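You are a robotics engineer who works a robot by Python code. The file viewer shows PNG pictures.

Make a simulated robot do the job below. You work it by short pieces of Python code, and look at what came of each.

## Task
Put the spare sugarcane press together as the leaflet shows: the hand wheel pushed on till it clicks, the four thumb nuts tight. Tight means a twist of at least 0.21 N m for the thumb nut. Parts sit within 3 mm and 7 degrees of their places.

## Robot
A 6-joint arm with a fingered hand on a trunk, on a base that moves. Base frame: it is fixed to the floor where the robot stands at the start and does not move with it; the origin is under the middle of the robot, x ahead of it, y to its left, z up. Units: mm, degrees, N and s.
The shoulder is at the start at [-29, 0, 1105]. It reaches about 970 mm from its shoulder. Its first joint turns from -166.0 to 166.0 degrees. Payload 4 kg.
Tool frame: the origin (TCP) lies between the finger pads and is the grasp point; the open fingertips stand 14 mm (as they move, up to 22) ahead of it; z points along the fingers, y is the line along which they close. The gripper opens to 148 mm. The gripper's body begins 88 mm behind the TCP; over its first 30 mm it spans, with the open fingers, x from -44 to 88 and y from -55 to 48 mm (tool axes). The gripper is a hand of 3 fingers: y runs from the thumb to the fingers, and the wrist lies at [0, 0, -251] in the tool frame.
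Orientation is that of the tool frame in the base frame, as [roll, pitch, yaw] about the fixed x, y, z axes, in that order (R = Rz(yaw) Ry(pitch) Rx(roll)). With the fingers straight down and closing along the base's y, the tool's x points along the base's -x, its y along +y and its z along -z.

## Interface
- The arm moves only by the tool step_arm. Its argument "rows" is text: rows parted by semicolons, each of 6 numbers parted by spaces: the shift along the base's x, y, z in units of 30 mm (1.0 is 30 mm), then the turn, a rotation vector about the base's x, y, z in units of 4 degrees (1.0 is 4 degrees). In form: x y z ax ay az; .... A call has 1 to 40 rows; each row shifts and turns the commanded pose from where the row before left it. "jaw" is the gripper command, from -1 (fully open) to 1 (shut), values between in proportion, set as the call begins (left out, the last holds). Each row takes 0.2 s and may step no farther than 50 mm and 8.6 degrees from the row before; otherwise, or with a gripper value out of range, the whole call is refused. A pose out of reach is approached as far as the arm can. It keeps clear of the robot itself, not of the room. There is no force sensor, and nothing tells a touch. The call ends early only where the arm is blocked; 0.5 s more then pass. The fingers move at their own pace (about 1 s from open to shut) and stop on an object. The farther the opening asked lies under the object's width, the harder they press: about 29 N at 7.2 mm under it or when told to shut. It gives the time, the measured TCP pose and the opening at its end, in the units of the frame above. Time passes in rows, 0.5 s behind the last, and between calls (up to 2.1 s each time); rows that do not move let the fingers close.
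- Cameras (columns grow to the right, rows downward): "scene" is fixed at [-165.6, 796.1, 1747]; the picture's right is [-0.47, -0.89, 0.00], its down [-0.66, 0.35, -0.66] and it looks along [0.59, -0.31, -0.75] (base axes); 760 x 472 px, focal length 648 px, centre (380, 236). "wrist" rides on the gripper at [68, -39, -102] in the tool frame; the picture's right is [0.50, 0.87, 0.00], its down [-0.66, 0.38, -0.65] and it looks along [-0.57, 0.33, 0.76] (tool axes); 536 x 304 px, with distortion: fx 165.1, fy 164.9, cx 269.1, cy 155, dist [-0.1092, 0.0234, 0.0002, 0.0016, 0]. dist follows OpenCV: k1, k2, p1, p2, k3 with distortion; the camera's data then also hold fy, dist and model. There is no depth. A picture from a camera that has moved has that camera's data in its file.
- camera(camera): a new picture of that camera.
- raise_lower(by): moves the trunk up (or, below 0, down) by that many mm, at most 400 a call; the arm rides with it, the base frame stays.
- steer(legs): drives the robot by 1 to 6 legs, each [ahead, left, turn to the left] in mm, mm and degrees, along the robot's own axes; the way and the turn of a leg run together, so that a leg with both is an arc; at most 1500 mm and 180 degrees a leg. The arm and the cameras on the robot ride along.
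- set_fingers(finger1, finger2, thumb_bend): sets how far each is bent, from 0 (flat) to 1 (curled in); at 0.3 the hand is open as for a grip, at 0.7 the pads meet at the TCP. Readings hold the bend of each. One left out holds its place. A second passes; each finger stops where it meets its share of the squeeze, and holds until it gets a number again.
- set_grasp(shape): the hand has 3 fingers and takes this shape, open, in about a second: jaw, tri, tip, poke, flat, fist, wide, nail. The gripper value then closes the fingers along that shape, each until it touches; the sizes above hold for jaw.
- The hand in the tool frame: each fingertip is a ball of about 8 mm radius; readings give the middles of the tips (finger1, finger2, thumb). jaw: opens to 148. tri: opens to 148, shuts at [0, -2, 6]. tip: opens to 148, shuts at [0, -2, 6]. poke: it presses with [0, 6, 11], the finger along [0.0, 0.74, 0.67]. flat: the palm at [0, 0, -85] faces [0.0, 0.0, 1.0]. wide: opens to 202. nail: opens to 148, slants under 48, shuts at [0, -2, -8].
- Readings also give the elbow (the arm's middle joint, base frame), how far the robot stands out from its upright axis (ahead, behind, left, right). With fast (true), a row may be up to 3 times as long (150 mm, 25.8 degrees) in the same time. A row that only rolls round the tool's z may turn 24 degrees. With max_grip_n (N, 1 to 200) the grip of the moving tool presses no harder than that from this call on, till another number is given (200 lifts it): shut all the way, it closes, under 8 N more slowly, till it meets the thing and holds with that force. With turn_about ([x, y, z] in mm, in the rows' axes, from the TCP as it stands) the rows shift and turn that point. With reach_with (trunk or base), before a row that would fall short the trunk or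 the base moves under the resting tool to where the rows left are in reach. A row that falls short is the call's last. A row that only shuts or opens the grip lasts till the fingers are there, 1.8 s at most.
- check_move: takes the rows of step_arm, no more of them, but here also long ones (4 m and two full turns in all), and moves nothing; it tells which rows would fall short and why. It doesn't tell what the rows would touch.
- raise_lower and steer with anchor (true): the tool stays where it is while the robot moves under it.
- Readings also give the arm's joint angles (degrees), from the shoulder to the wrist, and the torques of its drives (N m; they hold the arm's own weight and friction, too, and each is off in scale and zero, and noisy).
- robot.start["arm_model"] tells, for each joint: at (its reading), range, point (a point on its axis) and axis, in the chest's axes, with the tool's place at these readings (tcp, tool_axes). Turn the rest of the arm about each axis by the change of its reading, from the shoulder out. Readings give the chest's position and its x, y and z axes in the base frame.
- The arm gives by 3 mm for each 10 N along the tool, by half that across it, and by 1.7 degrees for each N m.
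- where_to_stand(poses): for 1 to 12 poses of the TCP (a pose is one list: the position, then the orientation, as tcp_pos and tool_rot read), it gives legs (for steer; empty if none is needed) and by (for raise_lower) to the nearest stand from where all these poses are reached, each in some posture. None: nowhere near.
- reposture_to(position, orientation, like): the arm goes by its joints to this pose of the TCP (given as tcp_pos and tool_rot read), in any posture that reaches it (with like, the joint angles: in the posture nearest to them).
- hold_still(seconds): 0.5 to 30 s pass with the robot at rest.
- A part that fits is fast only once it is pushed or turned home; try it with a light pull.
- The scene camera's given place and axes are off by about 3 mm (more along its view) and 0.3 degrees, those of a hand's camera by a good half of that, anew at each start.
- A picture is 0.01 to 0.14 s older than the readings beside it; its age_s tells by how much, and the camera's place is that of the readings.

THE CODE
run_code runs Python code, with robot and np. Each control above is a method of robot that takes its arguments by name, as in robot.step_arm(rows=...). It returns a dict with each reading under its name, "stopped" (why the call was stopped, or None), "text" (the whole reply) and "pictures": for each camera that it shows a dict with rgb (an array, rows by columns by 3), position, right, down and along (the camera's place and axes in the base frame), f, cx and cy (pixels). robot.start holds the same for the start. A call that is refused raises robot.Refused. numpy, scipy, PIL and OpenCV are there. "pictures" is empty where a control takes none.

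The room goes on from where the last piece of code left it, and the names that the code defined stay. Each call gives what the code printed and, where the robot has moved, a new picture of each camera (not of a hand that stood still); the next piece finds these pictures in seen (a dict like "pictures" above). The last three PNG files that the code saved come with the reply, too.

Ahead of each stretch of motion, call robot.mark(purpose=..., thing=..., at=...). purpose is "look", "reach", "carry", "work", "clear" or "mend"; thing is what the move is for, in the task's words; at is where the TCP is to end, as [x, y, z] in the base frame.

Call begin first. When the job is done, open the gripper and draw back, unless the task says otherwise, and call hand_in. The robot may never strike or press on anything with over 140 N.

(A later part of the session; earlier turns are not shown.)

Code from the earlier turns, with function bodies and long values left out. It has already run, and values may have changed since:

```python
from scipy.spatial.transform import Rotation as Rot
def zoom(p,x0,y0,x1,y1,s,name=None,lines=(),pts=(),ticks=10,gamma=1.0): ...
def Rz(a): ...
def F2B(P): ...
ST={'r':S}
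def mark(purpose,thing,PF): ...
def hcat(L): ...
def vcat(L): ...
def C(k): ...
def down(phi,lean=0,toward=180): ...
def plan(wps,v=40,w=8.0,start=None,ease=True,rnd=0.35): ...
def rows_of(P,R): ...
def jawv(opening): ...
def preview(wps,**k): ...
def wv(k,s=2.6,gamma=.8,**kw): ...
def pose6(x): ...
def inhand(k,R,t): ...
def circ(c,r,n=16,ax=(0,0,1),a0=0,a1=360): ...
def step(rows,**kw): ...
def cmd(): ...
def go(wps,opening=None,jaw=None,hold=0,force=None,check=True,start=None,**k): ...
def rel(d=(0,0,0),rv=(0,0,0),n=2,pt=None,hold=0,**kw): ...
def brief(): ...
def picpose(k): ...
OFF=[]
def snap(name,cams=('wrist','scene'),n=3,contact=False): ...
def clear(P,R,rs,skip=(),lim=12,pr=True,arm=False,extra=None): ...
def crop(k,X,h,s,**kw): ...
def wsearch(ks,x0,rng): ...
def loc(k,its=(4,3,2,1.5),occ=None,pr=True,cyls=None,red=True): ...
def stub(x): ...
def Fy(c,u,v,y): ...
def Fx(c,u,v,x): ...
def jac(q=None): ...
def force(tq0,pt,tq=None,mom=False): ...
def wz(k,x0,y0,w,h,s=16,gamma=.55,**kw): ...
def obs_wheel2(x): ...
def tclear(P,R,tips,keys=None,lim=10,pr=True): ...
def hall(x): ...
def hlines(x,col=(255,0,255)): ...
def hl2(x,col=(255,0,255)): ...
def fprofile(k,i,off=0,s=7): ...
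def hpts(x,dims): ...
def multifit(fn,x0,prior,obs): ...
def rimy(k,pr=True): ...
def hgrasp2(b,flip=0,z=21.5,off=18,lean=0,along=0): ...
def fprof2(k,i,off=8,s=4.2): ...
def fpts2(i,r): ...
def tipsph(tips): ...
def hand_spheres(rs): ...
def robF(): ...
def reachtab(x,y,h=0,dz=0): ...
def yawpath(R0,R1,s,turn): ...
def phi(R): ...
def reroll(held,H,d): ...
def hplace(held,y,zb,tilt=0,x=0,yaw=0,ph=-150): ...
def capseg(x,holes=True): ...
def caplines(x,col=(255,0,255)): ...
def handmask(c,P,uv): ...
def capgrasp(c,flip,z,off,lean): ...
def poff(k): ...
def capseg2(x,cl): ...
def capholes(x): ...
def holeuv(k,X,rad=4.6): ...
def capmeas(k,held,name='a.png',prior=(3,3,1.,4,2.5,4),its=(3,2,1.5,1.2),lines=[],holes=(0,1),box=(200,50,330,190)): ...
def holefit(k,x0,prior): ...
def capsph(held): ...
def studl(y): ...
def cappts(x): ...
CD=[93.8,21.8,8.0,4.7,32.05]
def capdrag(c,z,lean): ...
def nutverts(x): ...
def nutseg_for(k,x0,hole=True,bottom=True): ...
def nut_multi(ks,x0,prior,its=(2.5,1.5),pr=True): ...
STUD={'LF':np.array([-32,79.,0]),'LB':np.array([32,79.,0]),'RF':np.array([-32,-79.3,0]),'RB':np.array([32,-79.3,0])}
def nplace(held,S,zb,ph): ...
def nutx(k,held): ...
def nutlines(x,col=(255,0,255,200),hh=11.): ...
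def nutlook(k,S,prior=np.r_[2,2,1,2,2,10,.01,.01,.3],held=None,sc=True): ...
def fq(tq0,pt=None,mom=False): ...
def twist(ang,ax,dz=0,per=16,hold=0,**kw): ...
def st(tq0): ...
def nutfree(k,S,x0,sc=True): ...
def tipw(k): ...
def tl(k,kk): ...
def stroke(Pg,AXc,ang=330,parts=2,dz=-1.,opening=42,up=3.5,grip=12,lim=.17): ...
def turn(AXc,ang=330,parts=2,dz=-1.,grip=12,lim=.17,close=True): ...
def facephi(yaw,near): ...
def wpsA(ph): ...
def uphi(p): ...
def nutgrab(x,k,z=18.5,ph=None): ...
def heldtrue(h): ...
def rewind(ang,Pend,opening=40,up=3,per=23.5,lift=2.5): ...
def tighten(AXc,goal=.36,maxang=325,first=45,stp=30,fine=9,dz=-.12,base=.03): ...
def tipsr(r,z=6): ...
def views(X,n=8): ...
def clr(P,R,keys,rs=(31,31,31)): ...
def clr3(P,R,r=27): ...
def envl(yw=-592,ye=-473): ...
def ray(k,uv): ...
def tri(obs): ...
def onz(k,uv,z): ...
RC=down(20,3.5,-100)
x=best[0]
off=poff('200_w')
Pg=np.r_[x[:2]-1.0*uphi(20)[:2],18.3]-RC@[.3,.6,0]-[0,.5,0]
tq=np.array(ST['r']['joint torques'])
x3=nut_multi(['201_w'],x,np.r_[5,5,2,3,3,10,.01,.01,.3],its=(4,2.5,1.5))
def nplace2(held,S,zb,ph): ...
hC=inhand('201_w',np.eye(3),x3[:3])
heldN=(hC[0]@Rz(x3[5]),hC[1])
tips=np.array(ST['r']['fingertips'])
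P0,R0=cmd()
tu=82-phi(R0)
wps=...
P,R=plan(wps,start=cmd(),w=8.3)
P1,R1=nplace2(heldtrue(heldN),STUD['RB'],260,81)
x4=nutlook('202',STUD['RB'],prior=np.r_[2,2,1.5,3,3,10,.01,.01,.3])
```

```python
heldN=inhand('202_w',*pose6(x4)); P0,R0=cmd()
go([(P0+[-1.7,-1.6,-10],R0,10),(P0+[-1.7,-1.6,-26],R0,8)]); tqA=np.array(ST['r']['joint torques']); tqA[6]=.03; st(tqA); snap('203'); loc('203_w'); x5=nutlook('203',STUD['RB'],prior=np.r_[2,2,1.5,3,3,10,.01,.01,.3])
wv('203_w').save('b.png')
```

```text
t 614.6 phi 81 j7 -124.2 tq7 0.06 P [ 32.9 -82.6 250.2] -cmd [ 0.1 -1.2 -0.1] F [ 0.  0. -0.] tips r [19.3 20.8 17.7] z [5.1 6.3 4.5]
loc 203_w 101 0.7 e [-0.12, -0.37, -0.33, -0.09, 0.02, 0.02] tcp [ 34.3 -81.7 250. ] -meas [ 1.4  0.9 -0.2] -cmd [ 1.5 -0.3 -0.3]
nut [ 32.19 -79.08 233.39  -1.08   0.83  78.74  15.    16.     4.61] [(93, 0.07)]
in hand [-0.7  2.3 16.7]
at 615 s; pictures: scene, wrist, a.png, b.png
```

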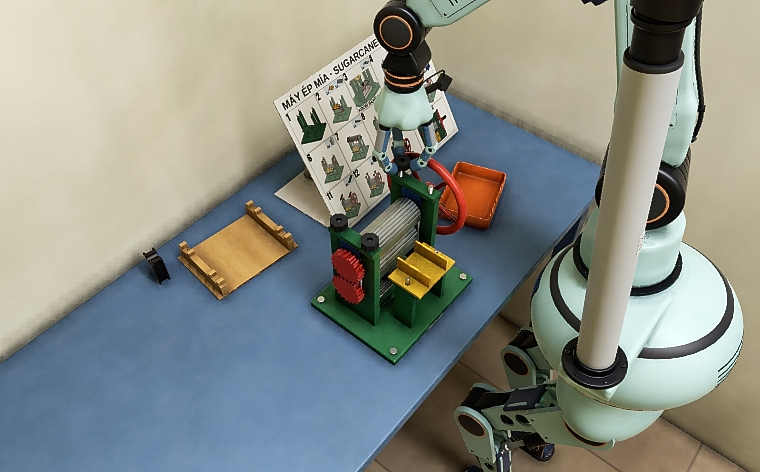

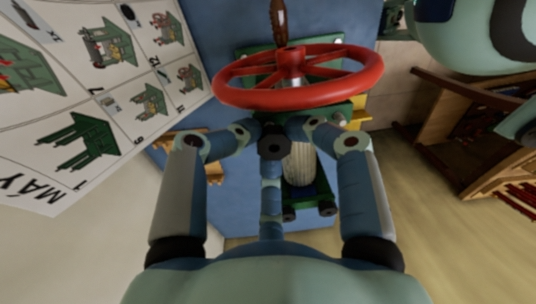

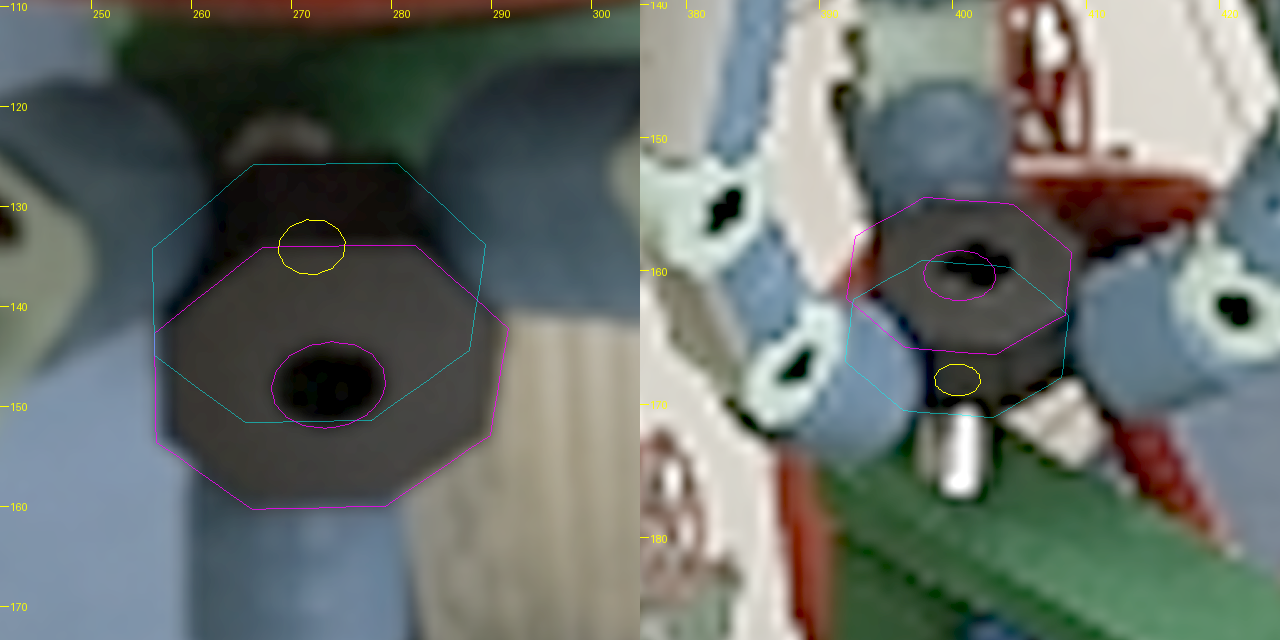

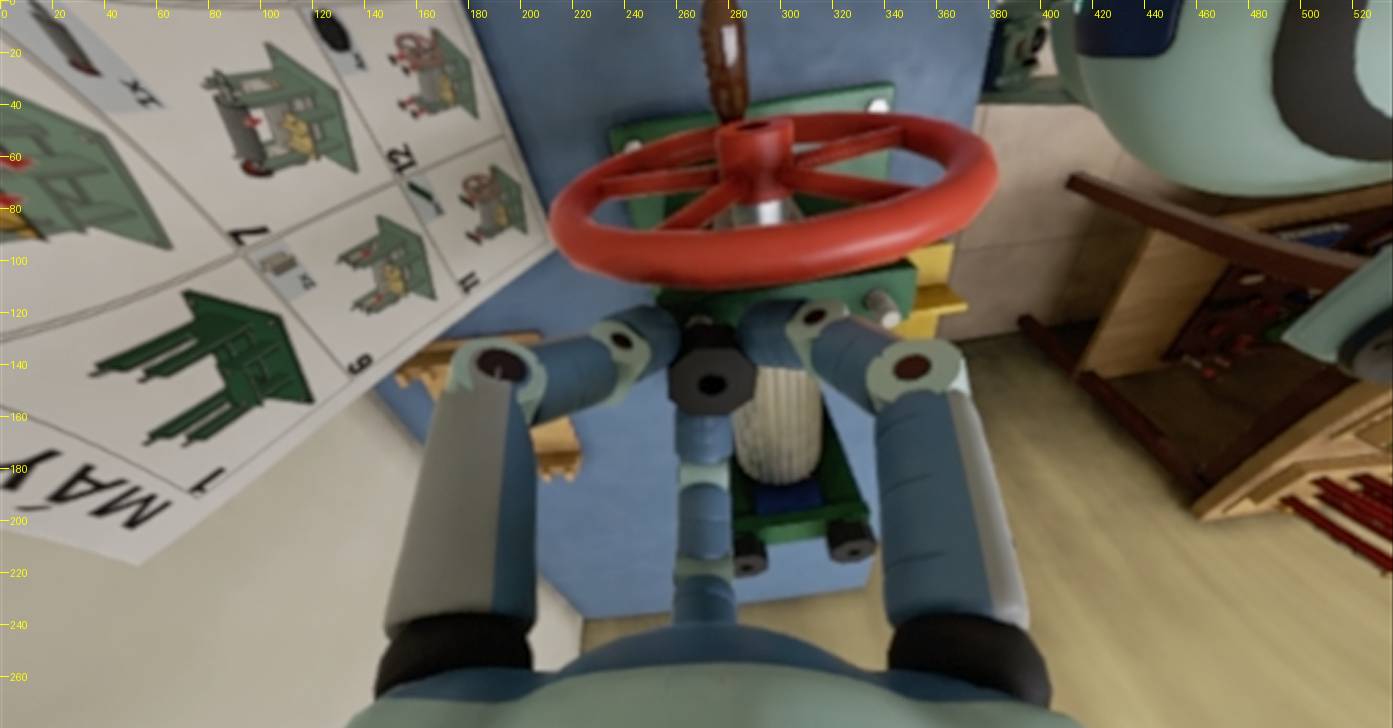

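```python
def studfull(y): return [(F2B(circ((x,y,z),r,12)),(255,255,0)) for x in(-32,32) for z,r in((231,2.8),(229,4),(213.4,4))]
xr=np.r_[0,-79.3,205.4,0,0,0,CD]
vcat([zoom(C(k),245,95,365,150,11,gamma=.7,lines=studfull(-79.3)+caplines(xr)[:4]) for k in('202_w','203_w')]).save('a.png')
hcat([crop(k,(32,-79.3,240),20,16,gamma=.6,lines=studfull(-79.3)) for k in('202_s','203_s')]).save('b.png')
```

```text
at 615 s; pictures: a.png, b.png
```

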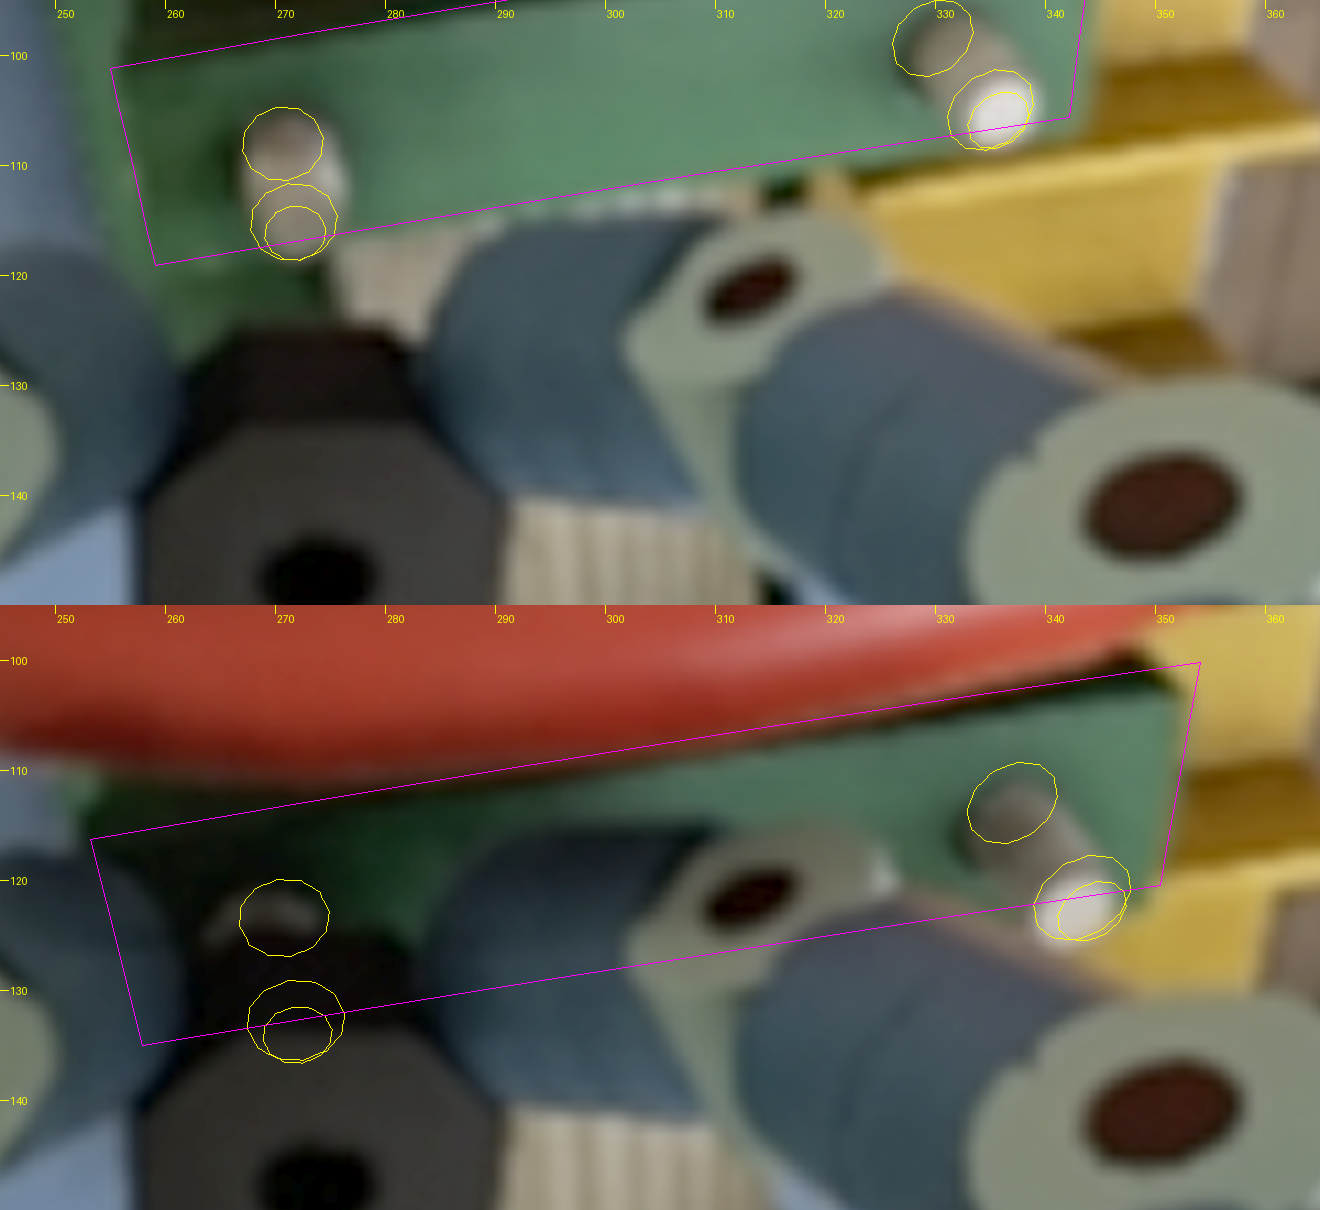

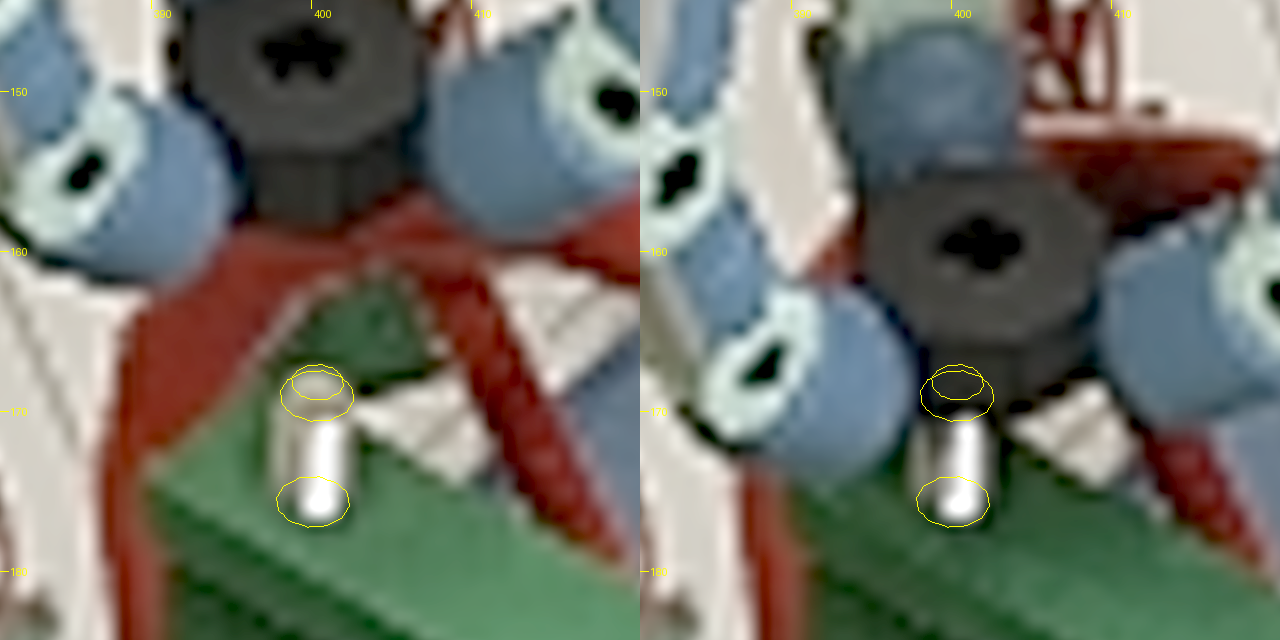

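```python
rel((1.2,1.9,-.5),n=1)
for d in(-4.5,-4,-3,-2,-2):
    rel((0,0,d),n=1); f=st(tqA)
    if f[2]>3. or np.abs(f[:2]).max()>5: break
snap('204',contact=True); x6=nutlook('204',STUD['RB'],prior=np.r_[2,2,1.5,3,3,10,.01,.01,.3])
zoom(C('204_w'),200,80,380,190,7,gamma=.7,lines=studfull(-79.3)+caplines(xr)[:4]).save('b.png'); print(rimy('204_s'))
```

```text
t 615.8 phi 81 j7 -124.0 tq7 -0.01 P [ 34.  -80.5 244.7] -cmd [ 0.  -1.  -0.6] F [-0.6 -1.   1.8] tips r [19.3 20.  17.7] z [5.1 6.4 4.5]
t 616.4 phi 81 j7 -124.2 tq7 0.06 P [ 34.5 -81.3 240.4] -cmd [ 0.5 -1.8 -0.9] F [-0.5 -0.4  0.6] tips r [19.3 20.  17.7] z [5.1 6.4 4.5]
t 616.9 phi 81 j7 -124.2 tq7 0.03 P [ 34.5 -81.3 237.8] -cmd [ 0.5 -1.8 -0.5] F [-1.2 -0.9  0.9] tips r [19.3 20.  17.7] z [5.1 6.4 4.5]
t 617.3 phi 81 j7 -124.4 tq7 0.0 P [ 35.2 -81.1 236.1] -cmd [ 1.3 -1.6 -0.2] F [-2.4 -0.1  4.5] tips r [20.6 19.4 17.7] z [5.3 6.1 4.5]
nut [ 32.31 -77.41 220.25  -0.55   0.39  79.46  15.    16.     4.59] [(97, 0.08)]
in hand [-0.6  3.1 16.8]
-107.87
at 617 s; pictures: scene, wrist, a.png, b.png
```

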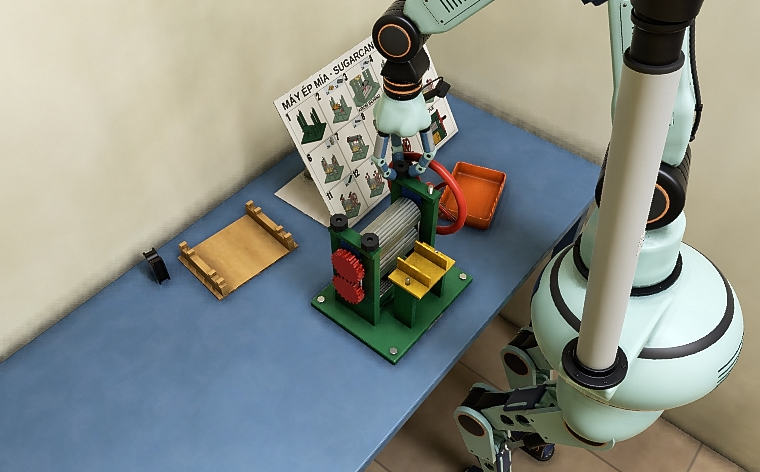

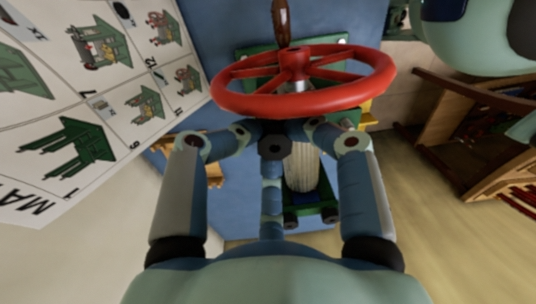

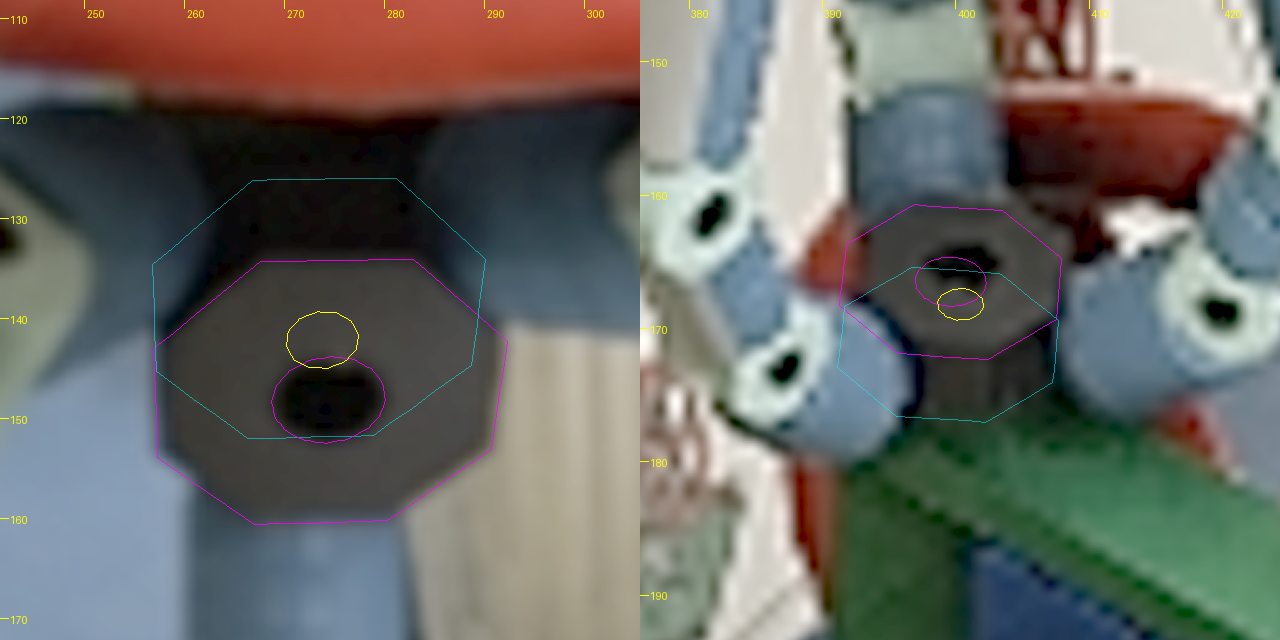

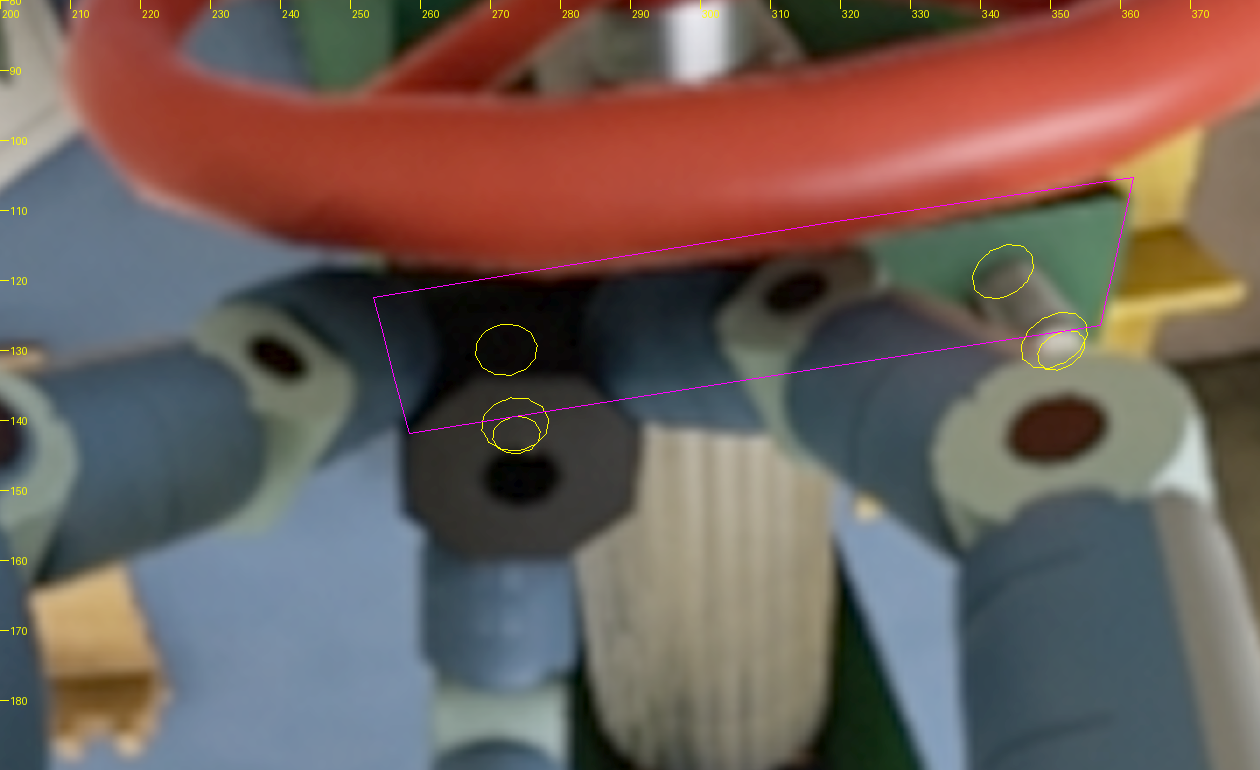

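```python
P0,R0=cmd(); mark('work','thumb nut',np.r_[32,-79.3,256])
step(['0 0 0 0 0 0'],jaw=jawv(34),max_grip_n=200); st(tqA)
Pt=np.r_[31.6,-78.3,263.]; Rt=down(118)
wps=[(P0+[-1,.5,16],R0,9),(np.r_[Pt[:2],262],yawpath(R0,Rt,.25,37),9)]
P,R=plan(wps,start=cmd(),w=8.3); tclear(P,R,np.array(ST['r']['fingertips']),lim=8)
go(wps,w=8.3); go([(Pt,Rt,10)],w=8.3,opening=3); tqT=np.array(ST['r']['joint torques']); tqT[6]=.03; st(tqT); brief(); snap('205')
x7=nutfree('205',STUD['RB'],x6); print(inhand('205_w',*pose6(x7))[1])
```

```text
t 618.5 phi 81 j7 -124.4 tq7 0.04 P [ 34.8 -82.  237.4] -cmd [ 0.9 -2.5  1.1] F [-0.  -0.3 -0.2] tips r [25.6 24.7 23.7] z [5.8 6.2 5.2]
[('whrim', 3.8, 'thd', 0), ('capR', 6.3, 'f1d', 0)]
t 621.6 phi 118 j7 -156.2 tq7 0.07 P [ 31.2 -77.6 262.4] -cmd [-0.4  0.7 -0.6] F [-0.  0.  0.] tips r [7.4 7.2 7.8] z [4.2 3.9 5. ]
t 621.6 tcp [ 31.2 -77.6 262.4] -cmd [-0.4  0.7 -0.6] [ 0.2  0.3 -0. ] phi 118.0 tilt [-0.3  0.2] w 4.8 
  tq [-0.9, -9.87, 0.22, -6.16, 0.12, 0.02, 0.07] tips [[6.3, 3.8, 4.2], [-6.3, 3.5, 3.9], [0.5, -7.8, 5.0]]
nut [ 30.32 -76.78 220.96  -0.59   0.38  70.05  15.    16.     4.5 ] [(13, 0.17)]
[-1.1  1.7 42. ]
at 622 s; pictures: scene, wrist, a.png
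```

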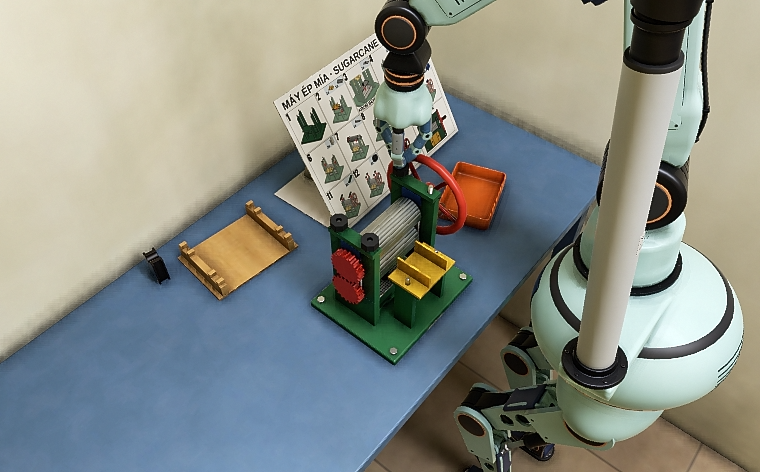

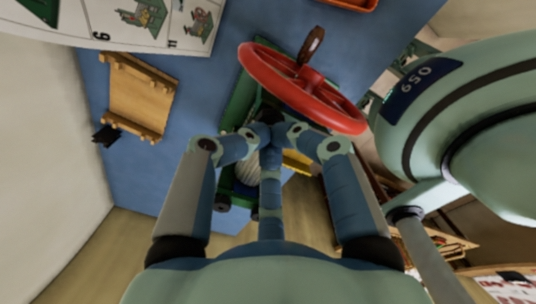

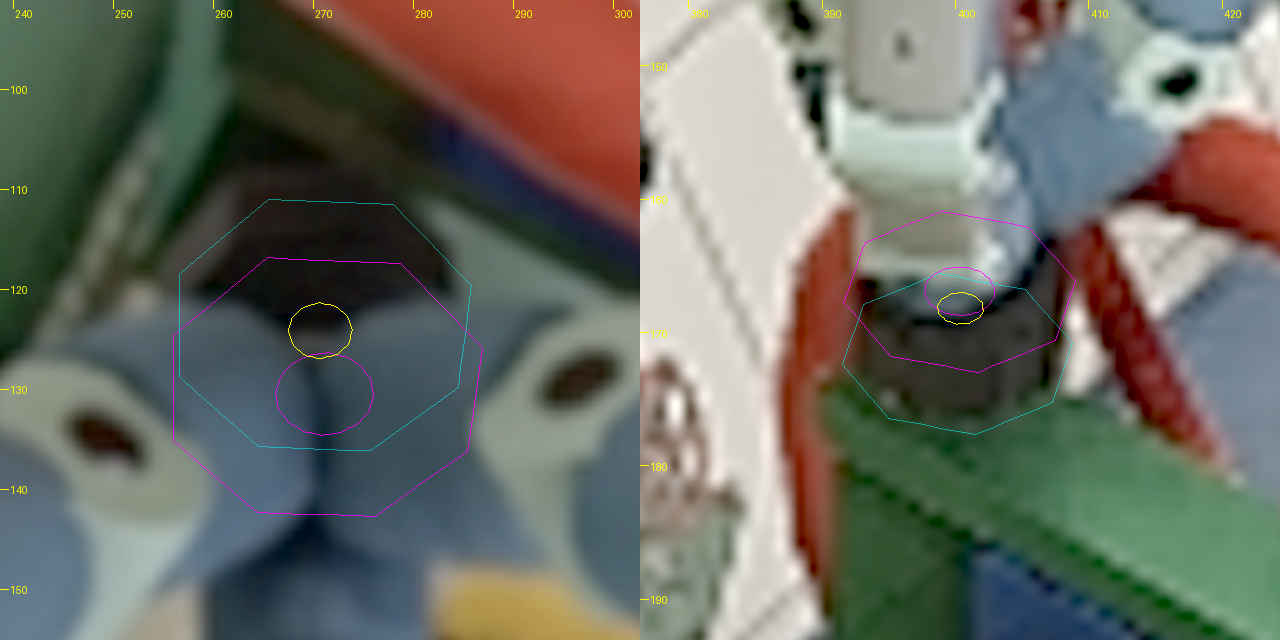

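```python
def pressto(goal,tq,d0=0,stp=1.5,n=6,xy=(0,0)):
    if d0: rel((xy[0],xy[1],-d0),n=max(1,int(d0//5)+0)); f=st(tq)
    else: f=fq(tq)
    for i in range(n):
        if f[2]>=goal: break
        rel((0,0,-stp),n=1); f=st(tq)
    return f
pressto(7,tqT,d0=6,stp=2,xy=(.8,-1.4)); snap('206',contact=True); brief()
def toplook(k,S,x):
    hcat([crop(k+'_w',np.r_[S[:2],236],32,10,lines=nutlines(x),gamma=.55),crop(k+'_s',np.r_[S[:2],236],24,640/48,lines=nutlines(x),gamma=.55)]).save('a.png')
toplook('206',STUD['RB'],np.r_[32.2,-79.3,221.5,0,0,79.5,14.8,16,4.6])
```

```text
t 622.2 phi 118 j7 -156.4 tq7 0.07 P [ 34.2 -80.2 256.3] -cmd [ 1.8 -0.5 -0.7] F [-0.2  0.4  0.1] tips r [10.1  9.3 10.2] z [5.8 6.1 6.2]
t 622.7 phi 118 j7 -156.5 tq7 0.05 P [ 33.9 -79.9 256.3] -cmd [ 1.5 -0.2  1.3] F [-0.  -0.7  4.4] tips r [10.1  9.3  9.1] z [5.8 6.1 6.1]
t 623.3 phi 118 j7 -156.5 tq7 0.03 P [ 33.9 -79.9 256.2] -cmd [ 1.5 -0.2  3.2] F [-0.  -0.   7.5] tips r [10.1  9.3  9.1] z [5.8 6.1 6.1]
t 623.3 tcp [ 33.9 -79.9 256.2] -cmd [ 1.5 -0.2  3.2] [ 0.2  0.2 -0.1] phi 117.9 tilt [-0.2  0.2] w 2.2 
  tq [-0.87, -7.26, 0.21, -3.96, 0.12, 0.0, 0.03] tips [[8.4, 5.6, 5.8], [-7.6, 5.3, 6.1], [0.2, -9.1, 6.1]]
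at 623 s; pictures: scene, wrist, a.png
```

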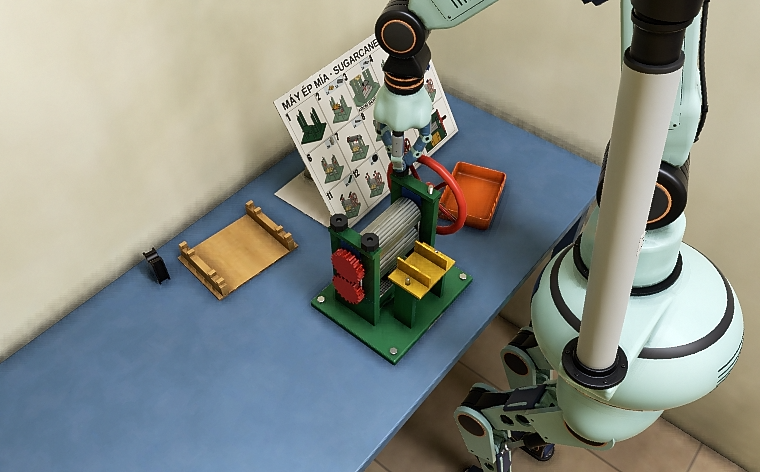

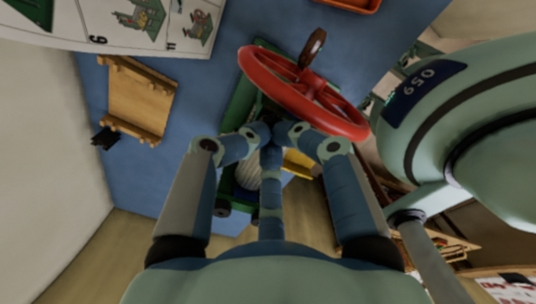

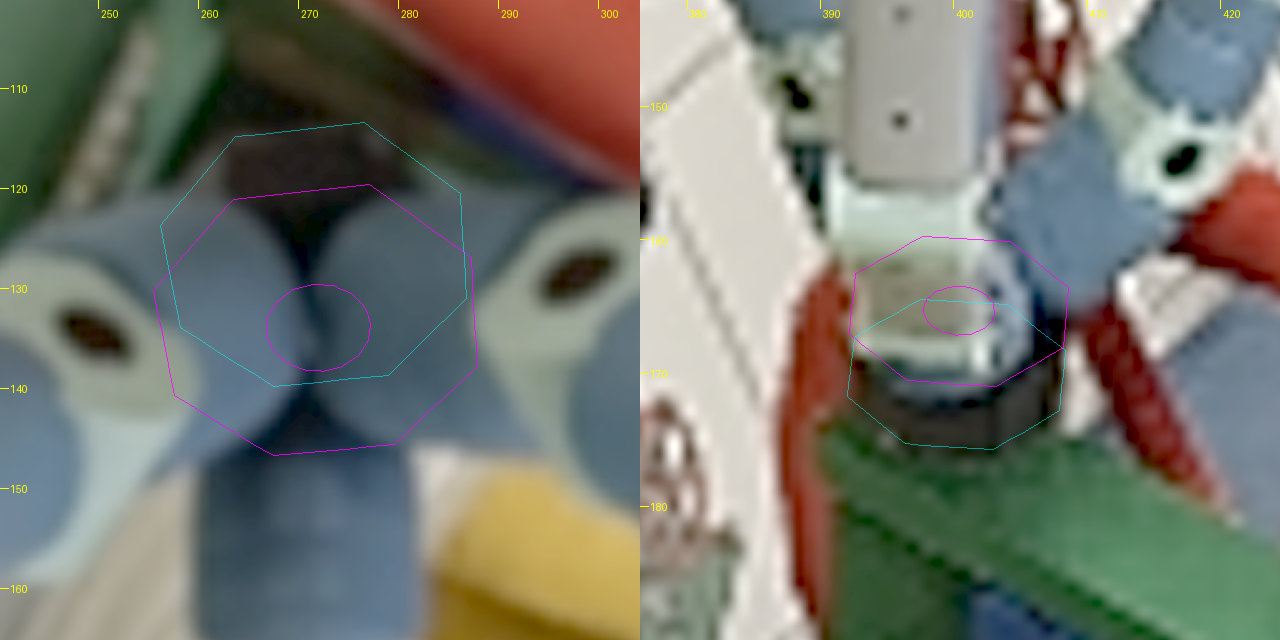

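```python
print(picpose('206_w')[0],cmd()[0])
AX=cmd()[0][:2]+(np.array([32.2,-79.3])-picpose('206_w')[0][:2])*.8; print(AX)
twist(-110,AX,dz=-.6,per=19); st(tqT); snap('207',contact=True)
toplook('207',STUD['RB'],np.r_[32.2,-79.3,221.2,0,0,79.5-110,14.8,16,4.6]); print(rimy('207_s'))
```

```text
[ 34.  -79.3 255.8] [ 32.4 -79.7 253. ]
[ 30.9 -79.7]
t 625.0 phi 8 j7 -46.2 tq7 0.1 P [ 30.8 -81.6 254.5] -cmd [ 0.4 -0.6  2.1] F [-0.   1.2  8.3] tips r [9.3 9.  9.1] z [6.8 5.8 6.1]
-107.51
at 625 s; pictures: scene, wrist, a.png
```

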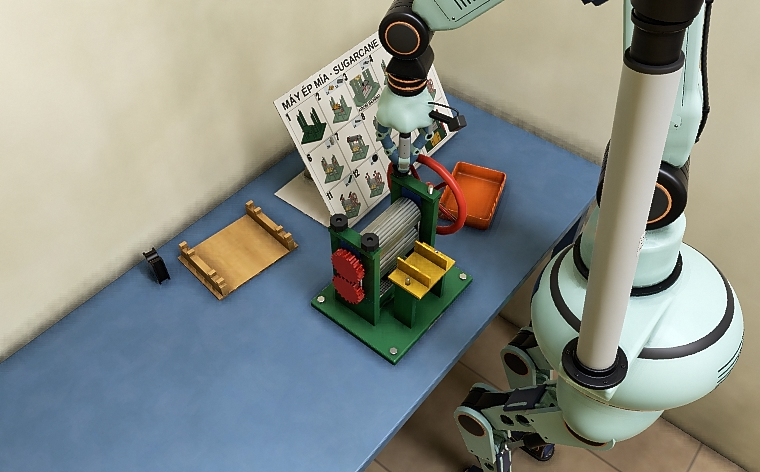

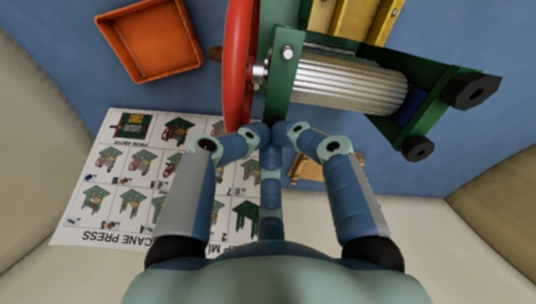

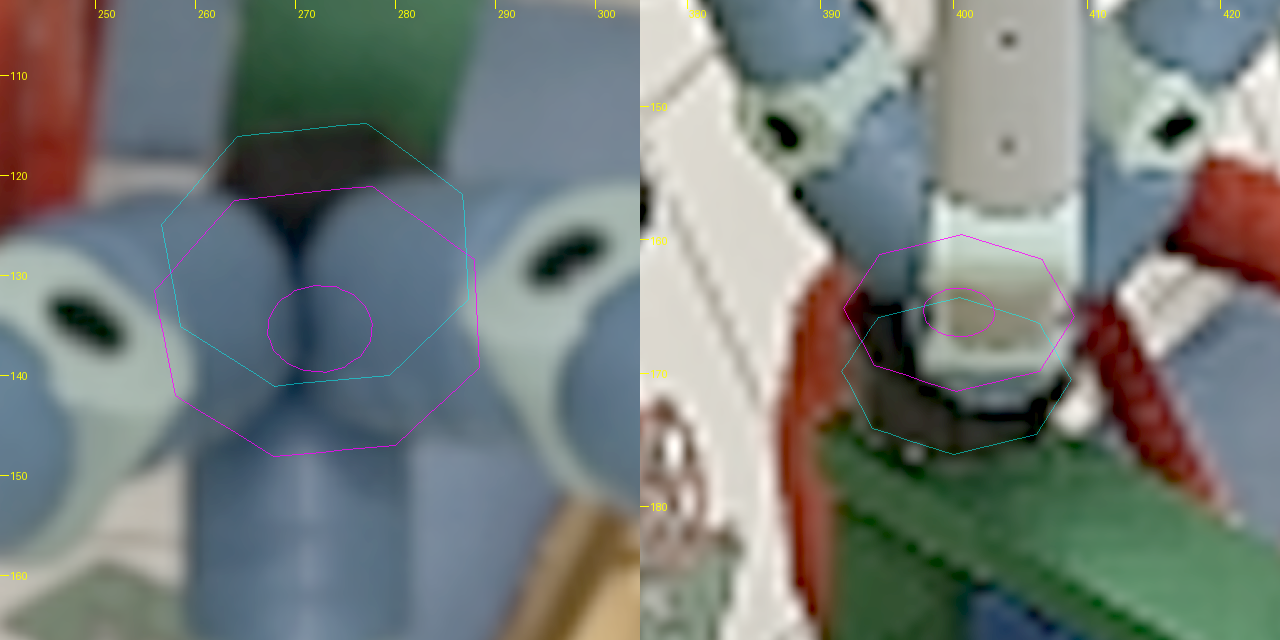

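```python
AX=np.array([31.2,-79.6])
twist(-105,AX,dz=-.4,per=21); f=st(tqT)
if np.abs(f[:2]).max()<6: twist(-108,AX,dz=-.4,per=22); st(tqT)
snap('208',contact=True); ROT=323
toplook('208',STUD['RB'],np.r_[32.2,-79.3,220.4,0,0,79.5-ROT,14.8,16,4.6]); print(rimy('208_s'),picpose('208_w')[0],cmd()[0])
```

```text
t 626.4 phi -97 j7 59.1 tq7 0.01 P [ 29.6 -78.2 254.1] -cmd [-0.4  0.2  2.1] F [-3.1  1.7  9.2] tips r [ 9.3  9.  10.8] z [6.8 5.8 7.4]
t 627.9 phi 155 j7 166.6 tq7 0.08 P [ 34.7 -76.2 255.2] -cmd [2.1 2.6 3.6] F [0.5 6.5 8. ] tips r [10.5 10.6 10.8] z [6.6 5.8 7.4]
-107.61 [ 34.3 -76.6 254.9] [ 32.7 -78.8 251.6]
at 628 s; pictures: scene, wrist, a.png
```

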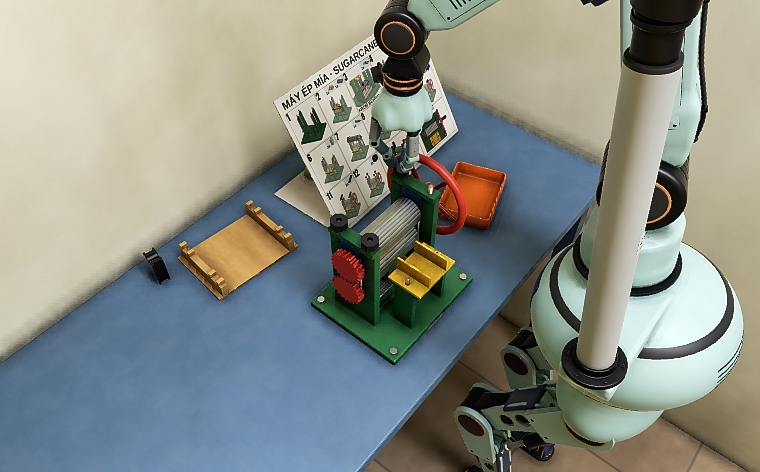

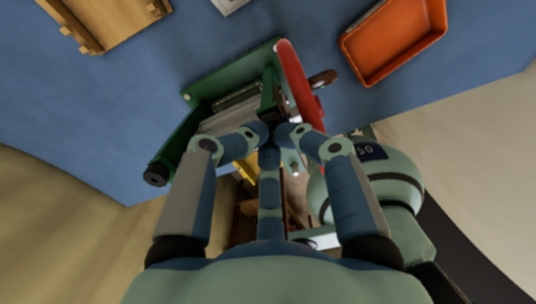

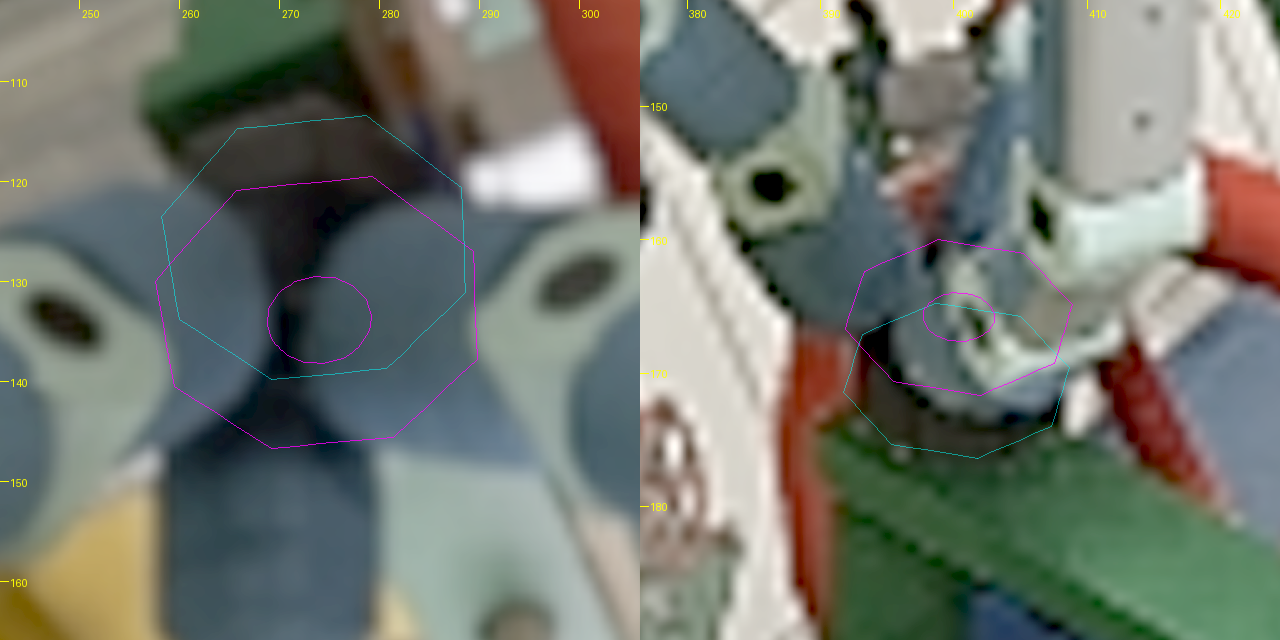

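```python
def topstroke(AXc,zc,back=330,ang=330,parts=2,goal=7,tq=None,lift=7.5):
    """lift off, wind back, press on the nut's top at commanded height zc, spin"""
    P0,R0=cmd(); n=int(np.ceil(back/23.5)); P1=np.r_[AXc,P0[2]+lift]
    step(rows_of([P0,P0+[0,0,lift*.6],P1],[R0]*3)+rows_of([P1]*(n+1),[Rz(back*i/n)@R0 for i in range(n+1)])); f=st(tqT)
    f=pressto(goal,tqT,d0=P1[2]-zc,stp=1.2,n=3)
    for i in range(parts):
        twist(-ang/parts,AXc,dz=-1.1*ang/330/parts,per=21); f=st(tqT)
        if np.abs(f[:2]).max()>9 or f[2]>18: print('stop'); break
topstroke(AX,251.6,back=328,ang=328); ROT+=328; snap('209',contact=True)
toplook('209',STUD['RB'],np.r_[32.2,-79.3,219.4,0,0,79.5-ROT,14.8,16,4.6]); print(rimy('209_s'),picpose('209_w')[0],cmd()[0])
```

```text
t 631.6 phi 123 j7 -161.5 tq7 0.02 P [ 30.9 -79.4 259.5] -cmd [-0.3  0.2  0.4] F [ 0.2 -0.   0.1] tips r [9.6 9.7 8.9] z [5.7 6.1 6.2]
t 632.1 phi 123 j7 -161.3 tq7 0.09 P [ 32.7 -79.7 253.9] -cmd [ 1.5 -0.1  2.3] F [0.3 0.3 7.4] tips r [9.6 9.7 8.9] z [5.7 6.1 6.2]
t 634.2 phi -41 j7 2.8 tq7 0.09 P [ 28.5 -79.2 253.7] -cmd [-2.7  0.4  2.7] F [-2.   3.1  9.8] tips r [9.  8.6 8.9] z [6.6 5.4 6.2]
t 636.3 phi 155 j7 166.5 tq7 0.04 P [ 29.  -79.1 253.6] -cmd [-2.2  0.5  3.1] F [-2.5  2.9 11.6] tips r [10.  10.   8.9] z [5.9 5.9 6.2]
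-107.59 [ 29.8 -78.2 253.7] [ 31.2 -79.6 250.5]
at 636 s; pictures: scene, wrist, a.png
```

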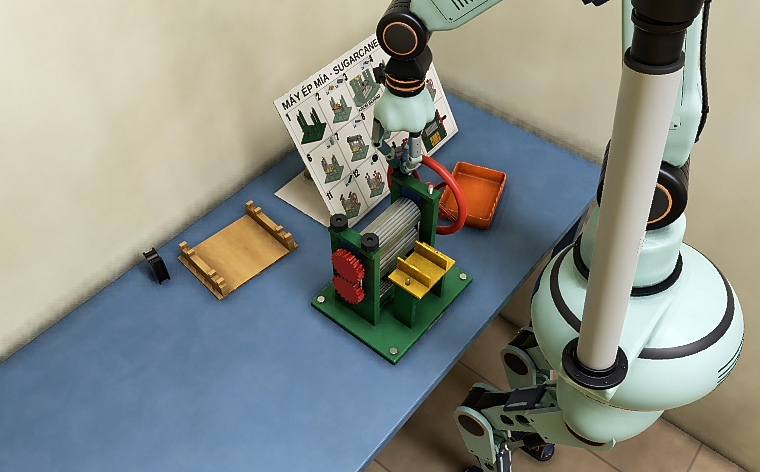

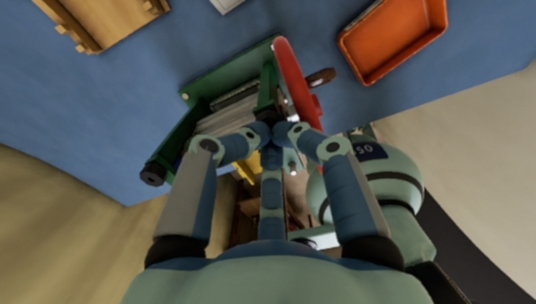

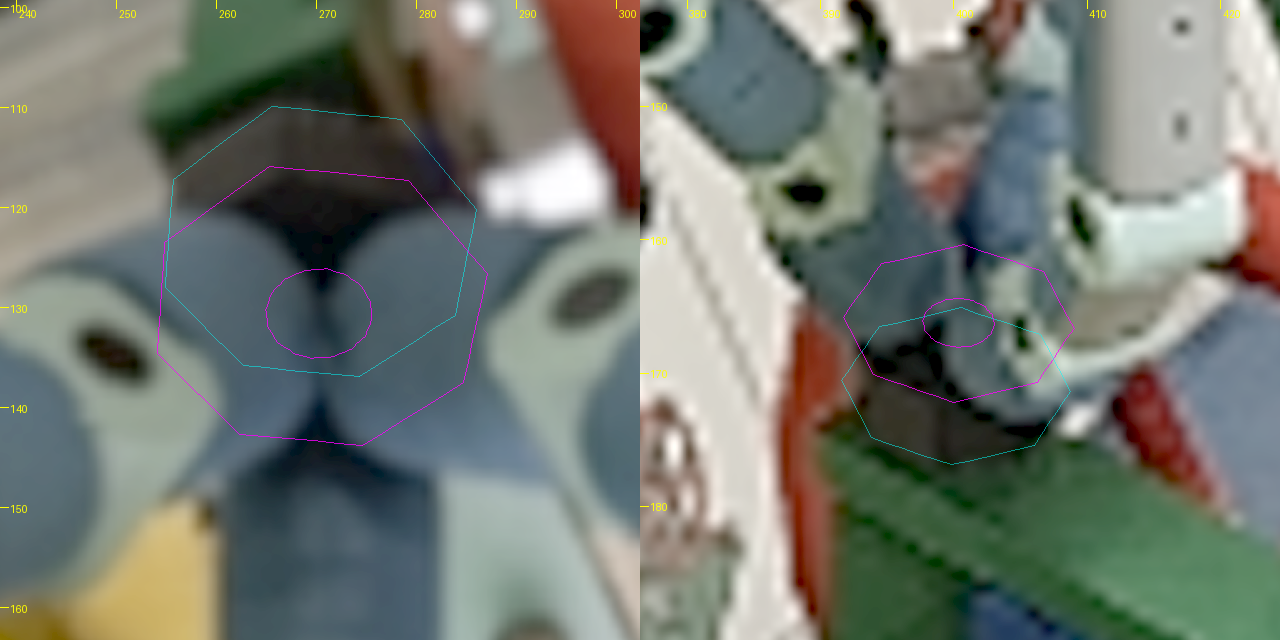

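```python
AX=np.array([31.6,-79.6])
topstroke(AX,251.0,back=328,ang=328,goal=6); ROT+=328; snap('210',contact=True)
toplook('210',STUD['RB'],np.r_[32.2,-79.3,218.4,0,0,79.5-ROT,14.8,16,4.6]); print(rimy('210_s'),picpose('210_w')[0],cmd()[0])
```

```text
t 639.9 phi 123 j7 -161.4 tq7 0.04 P [ 31.3 -81.3 257.3] -cmd [-0.3 -1.7 -0.7] F [-0.1 -0.2  0.8] tips r [ 9.2  9.1 11.1] z [5.7 5.5 5.8]
t 640.4 phi 123 j7 -161.3 tq7 0.07 P [ 31.4 -79.8 252.7] -cmd [-0.2 -0.2  1.7] F [-0.1  0.2  6.7] tips r [9.7 9.7 8.1] z [5.3 6.9 6.1]
t 642.4 phi -41 j7 2.7 tq7 0.09 P [ 31.2 -78.8 252.3] -cmd [-0.4  0.8  1.9] F [-1.9  0.3  9. ] tips r [9.7 9.3 9.9] z [5.3 5.9 6.3]
t 644.5 phi 155 j7 166.5 tq7 0.09 P [ 31.3 -79.  250. ] -cmd [-0.3  0.6  0.1] F [-0.5  0.9  6.4] tips r [7.3 5.8 6.9] z [4.5 4.7 3.6]
-107.61 [ 32.  -79.7 250.1] [ 31.6 -79.6 249.9]
at 644 s; pictures: scene, wrist, a.png
```

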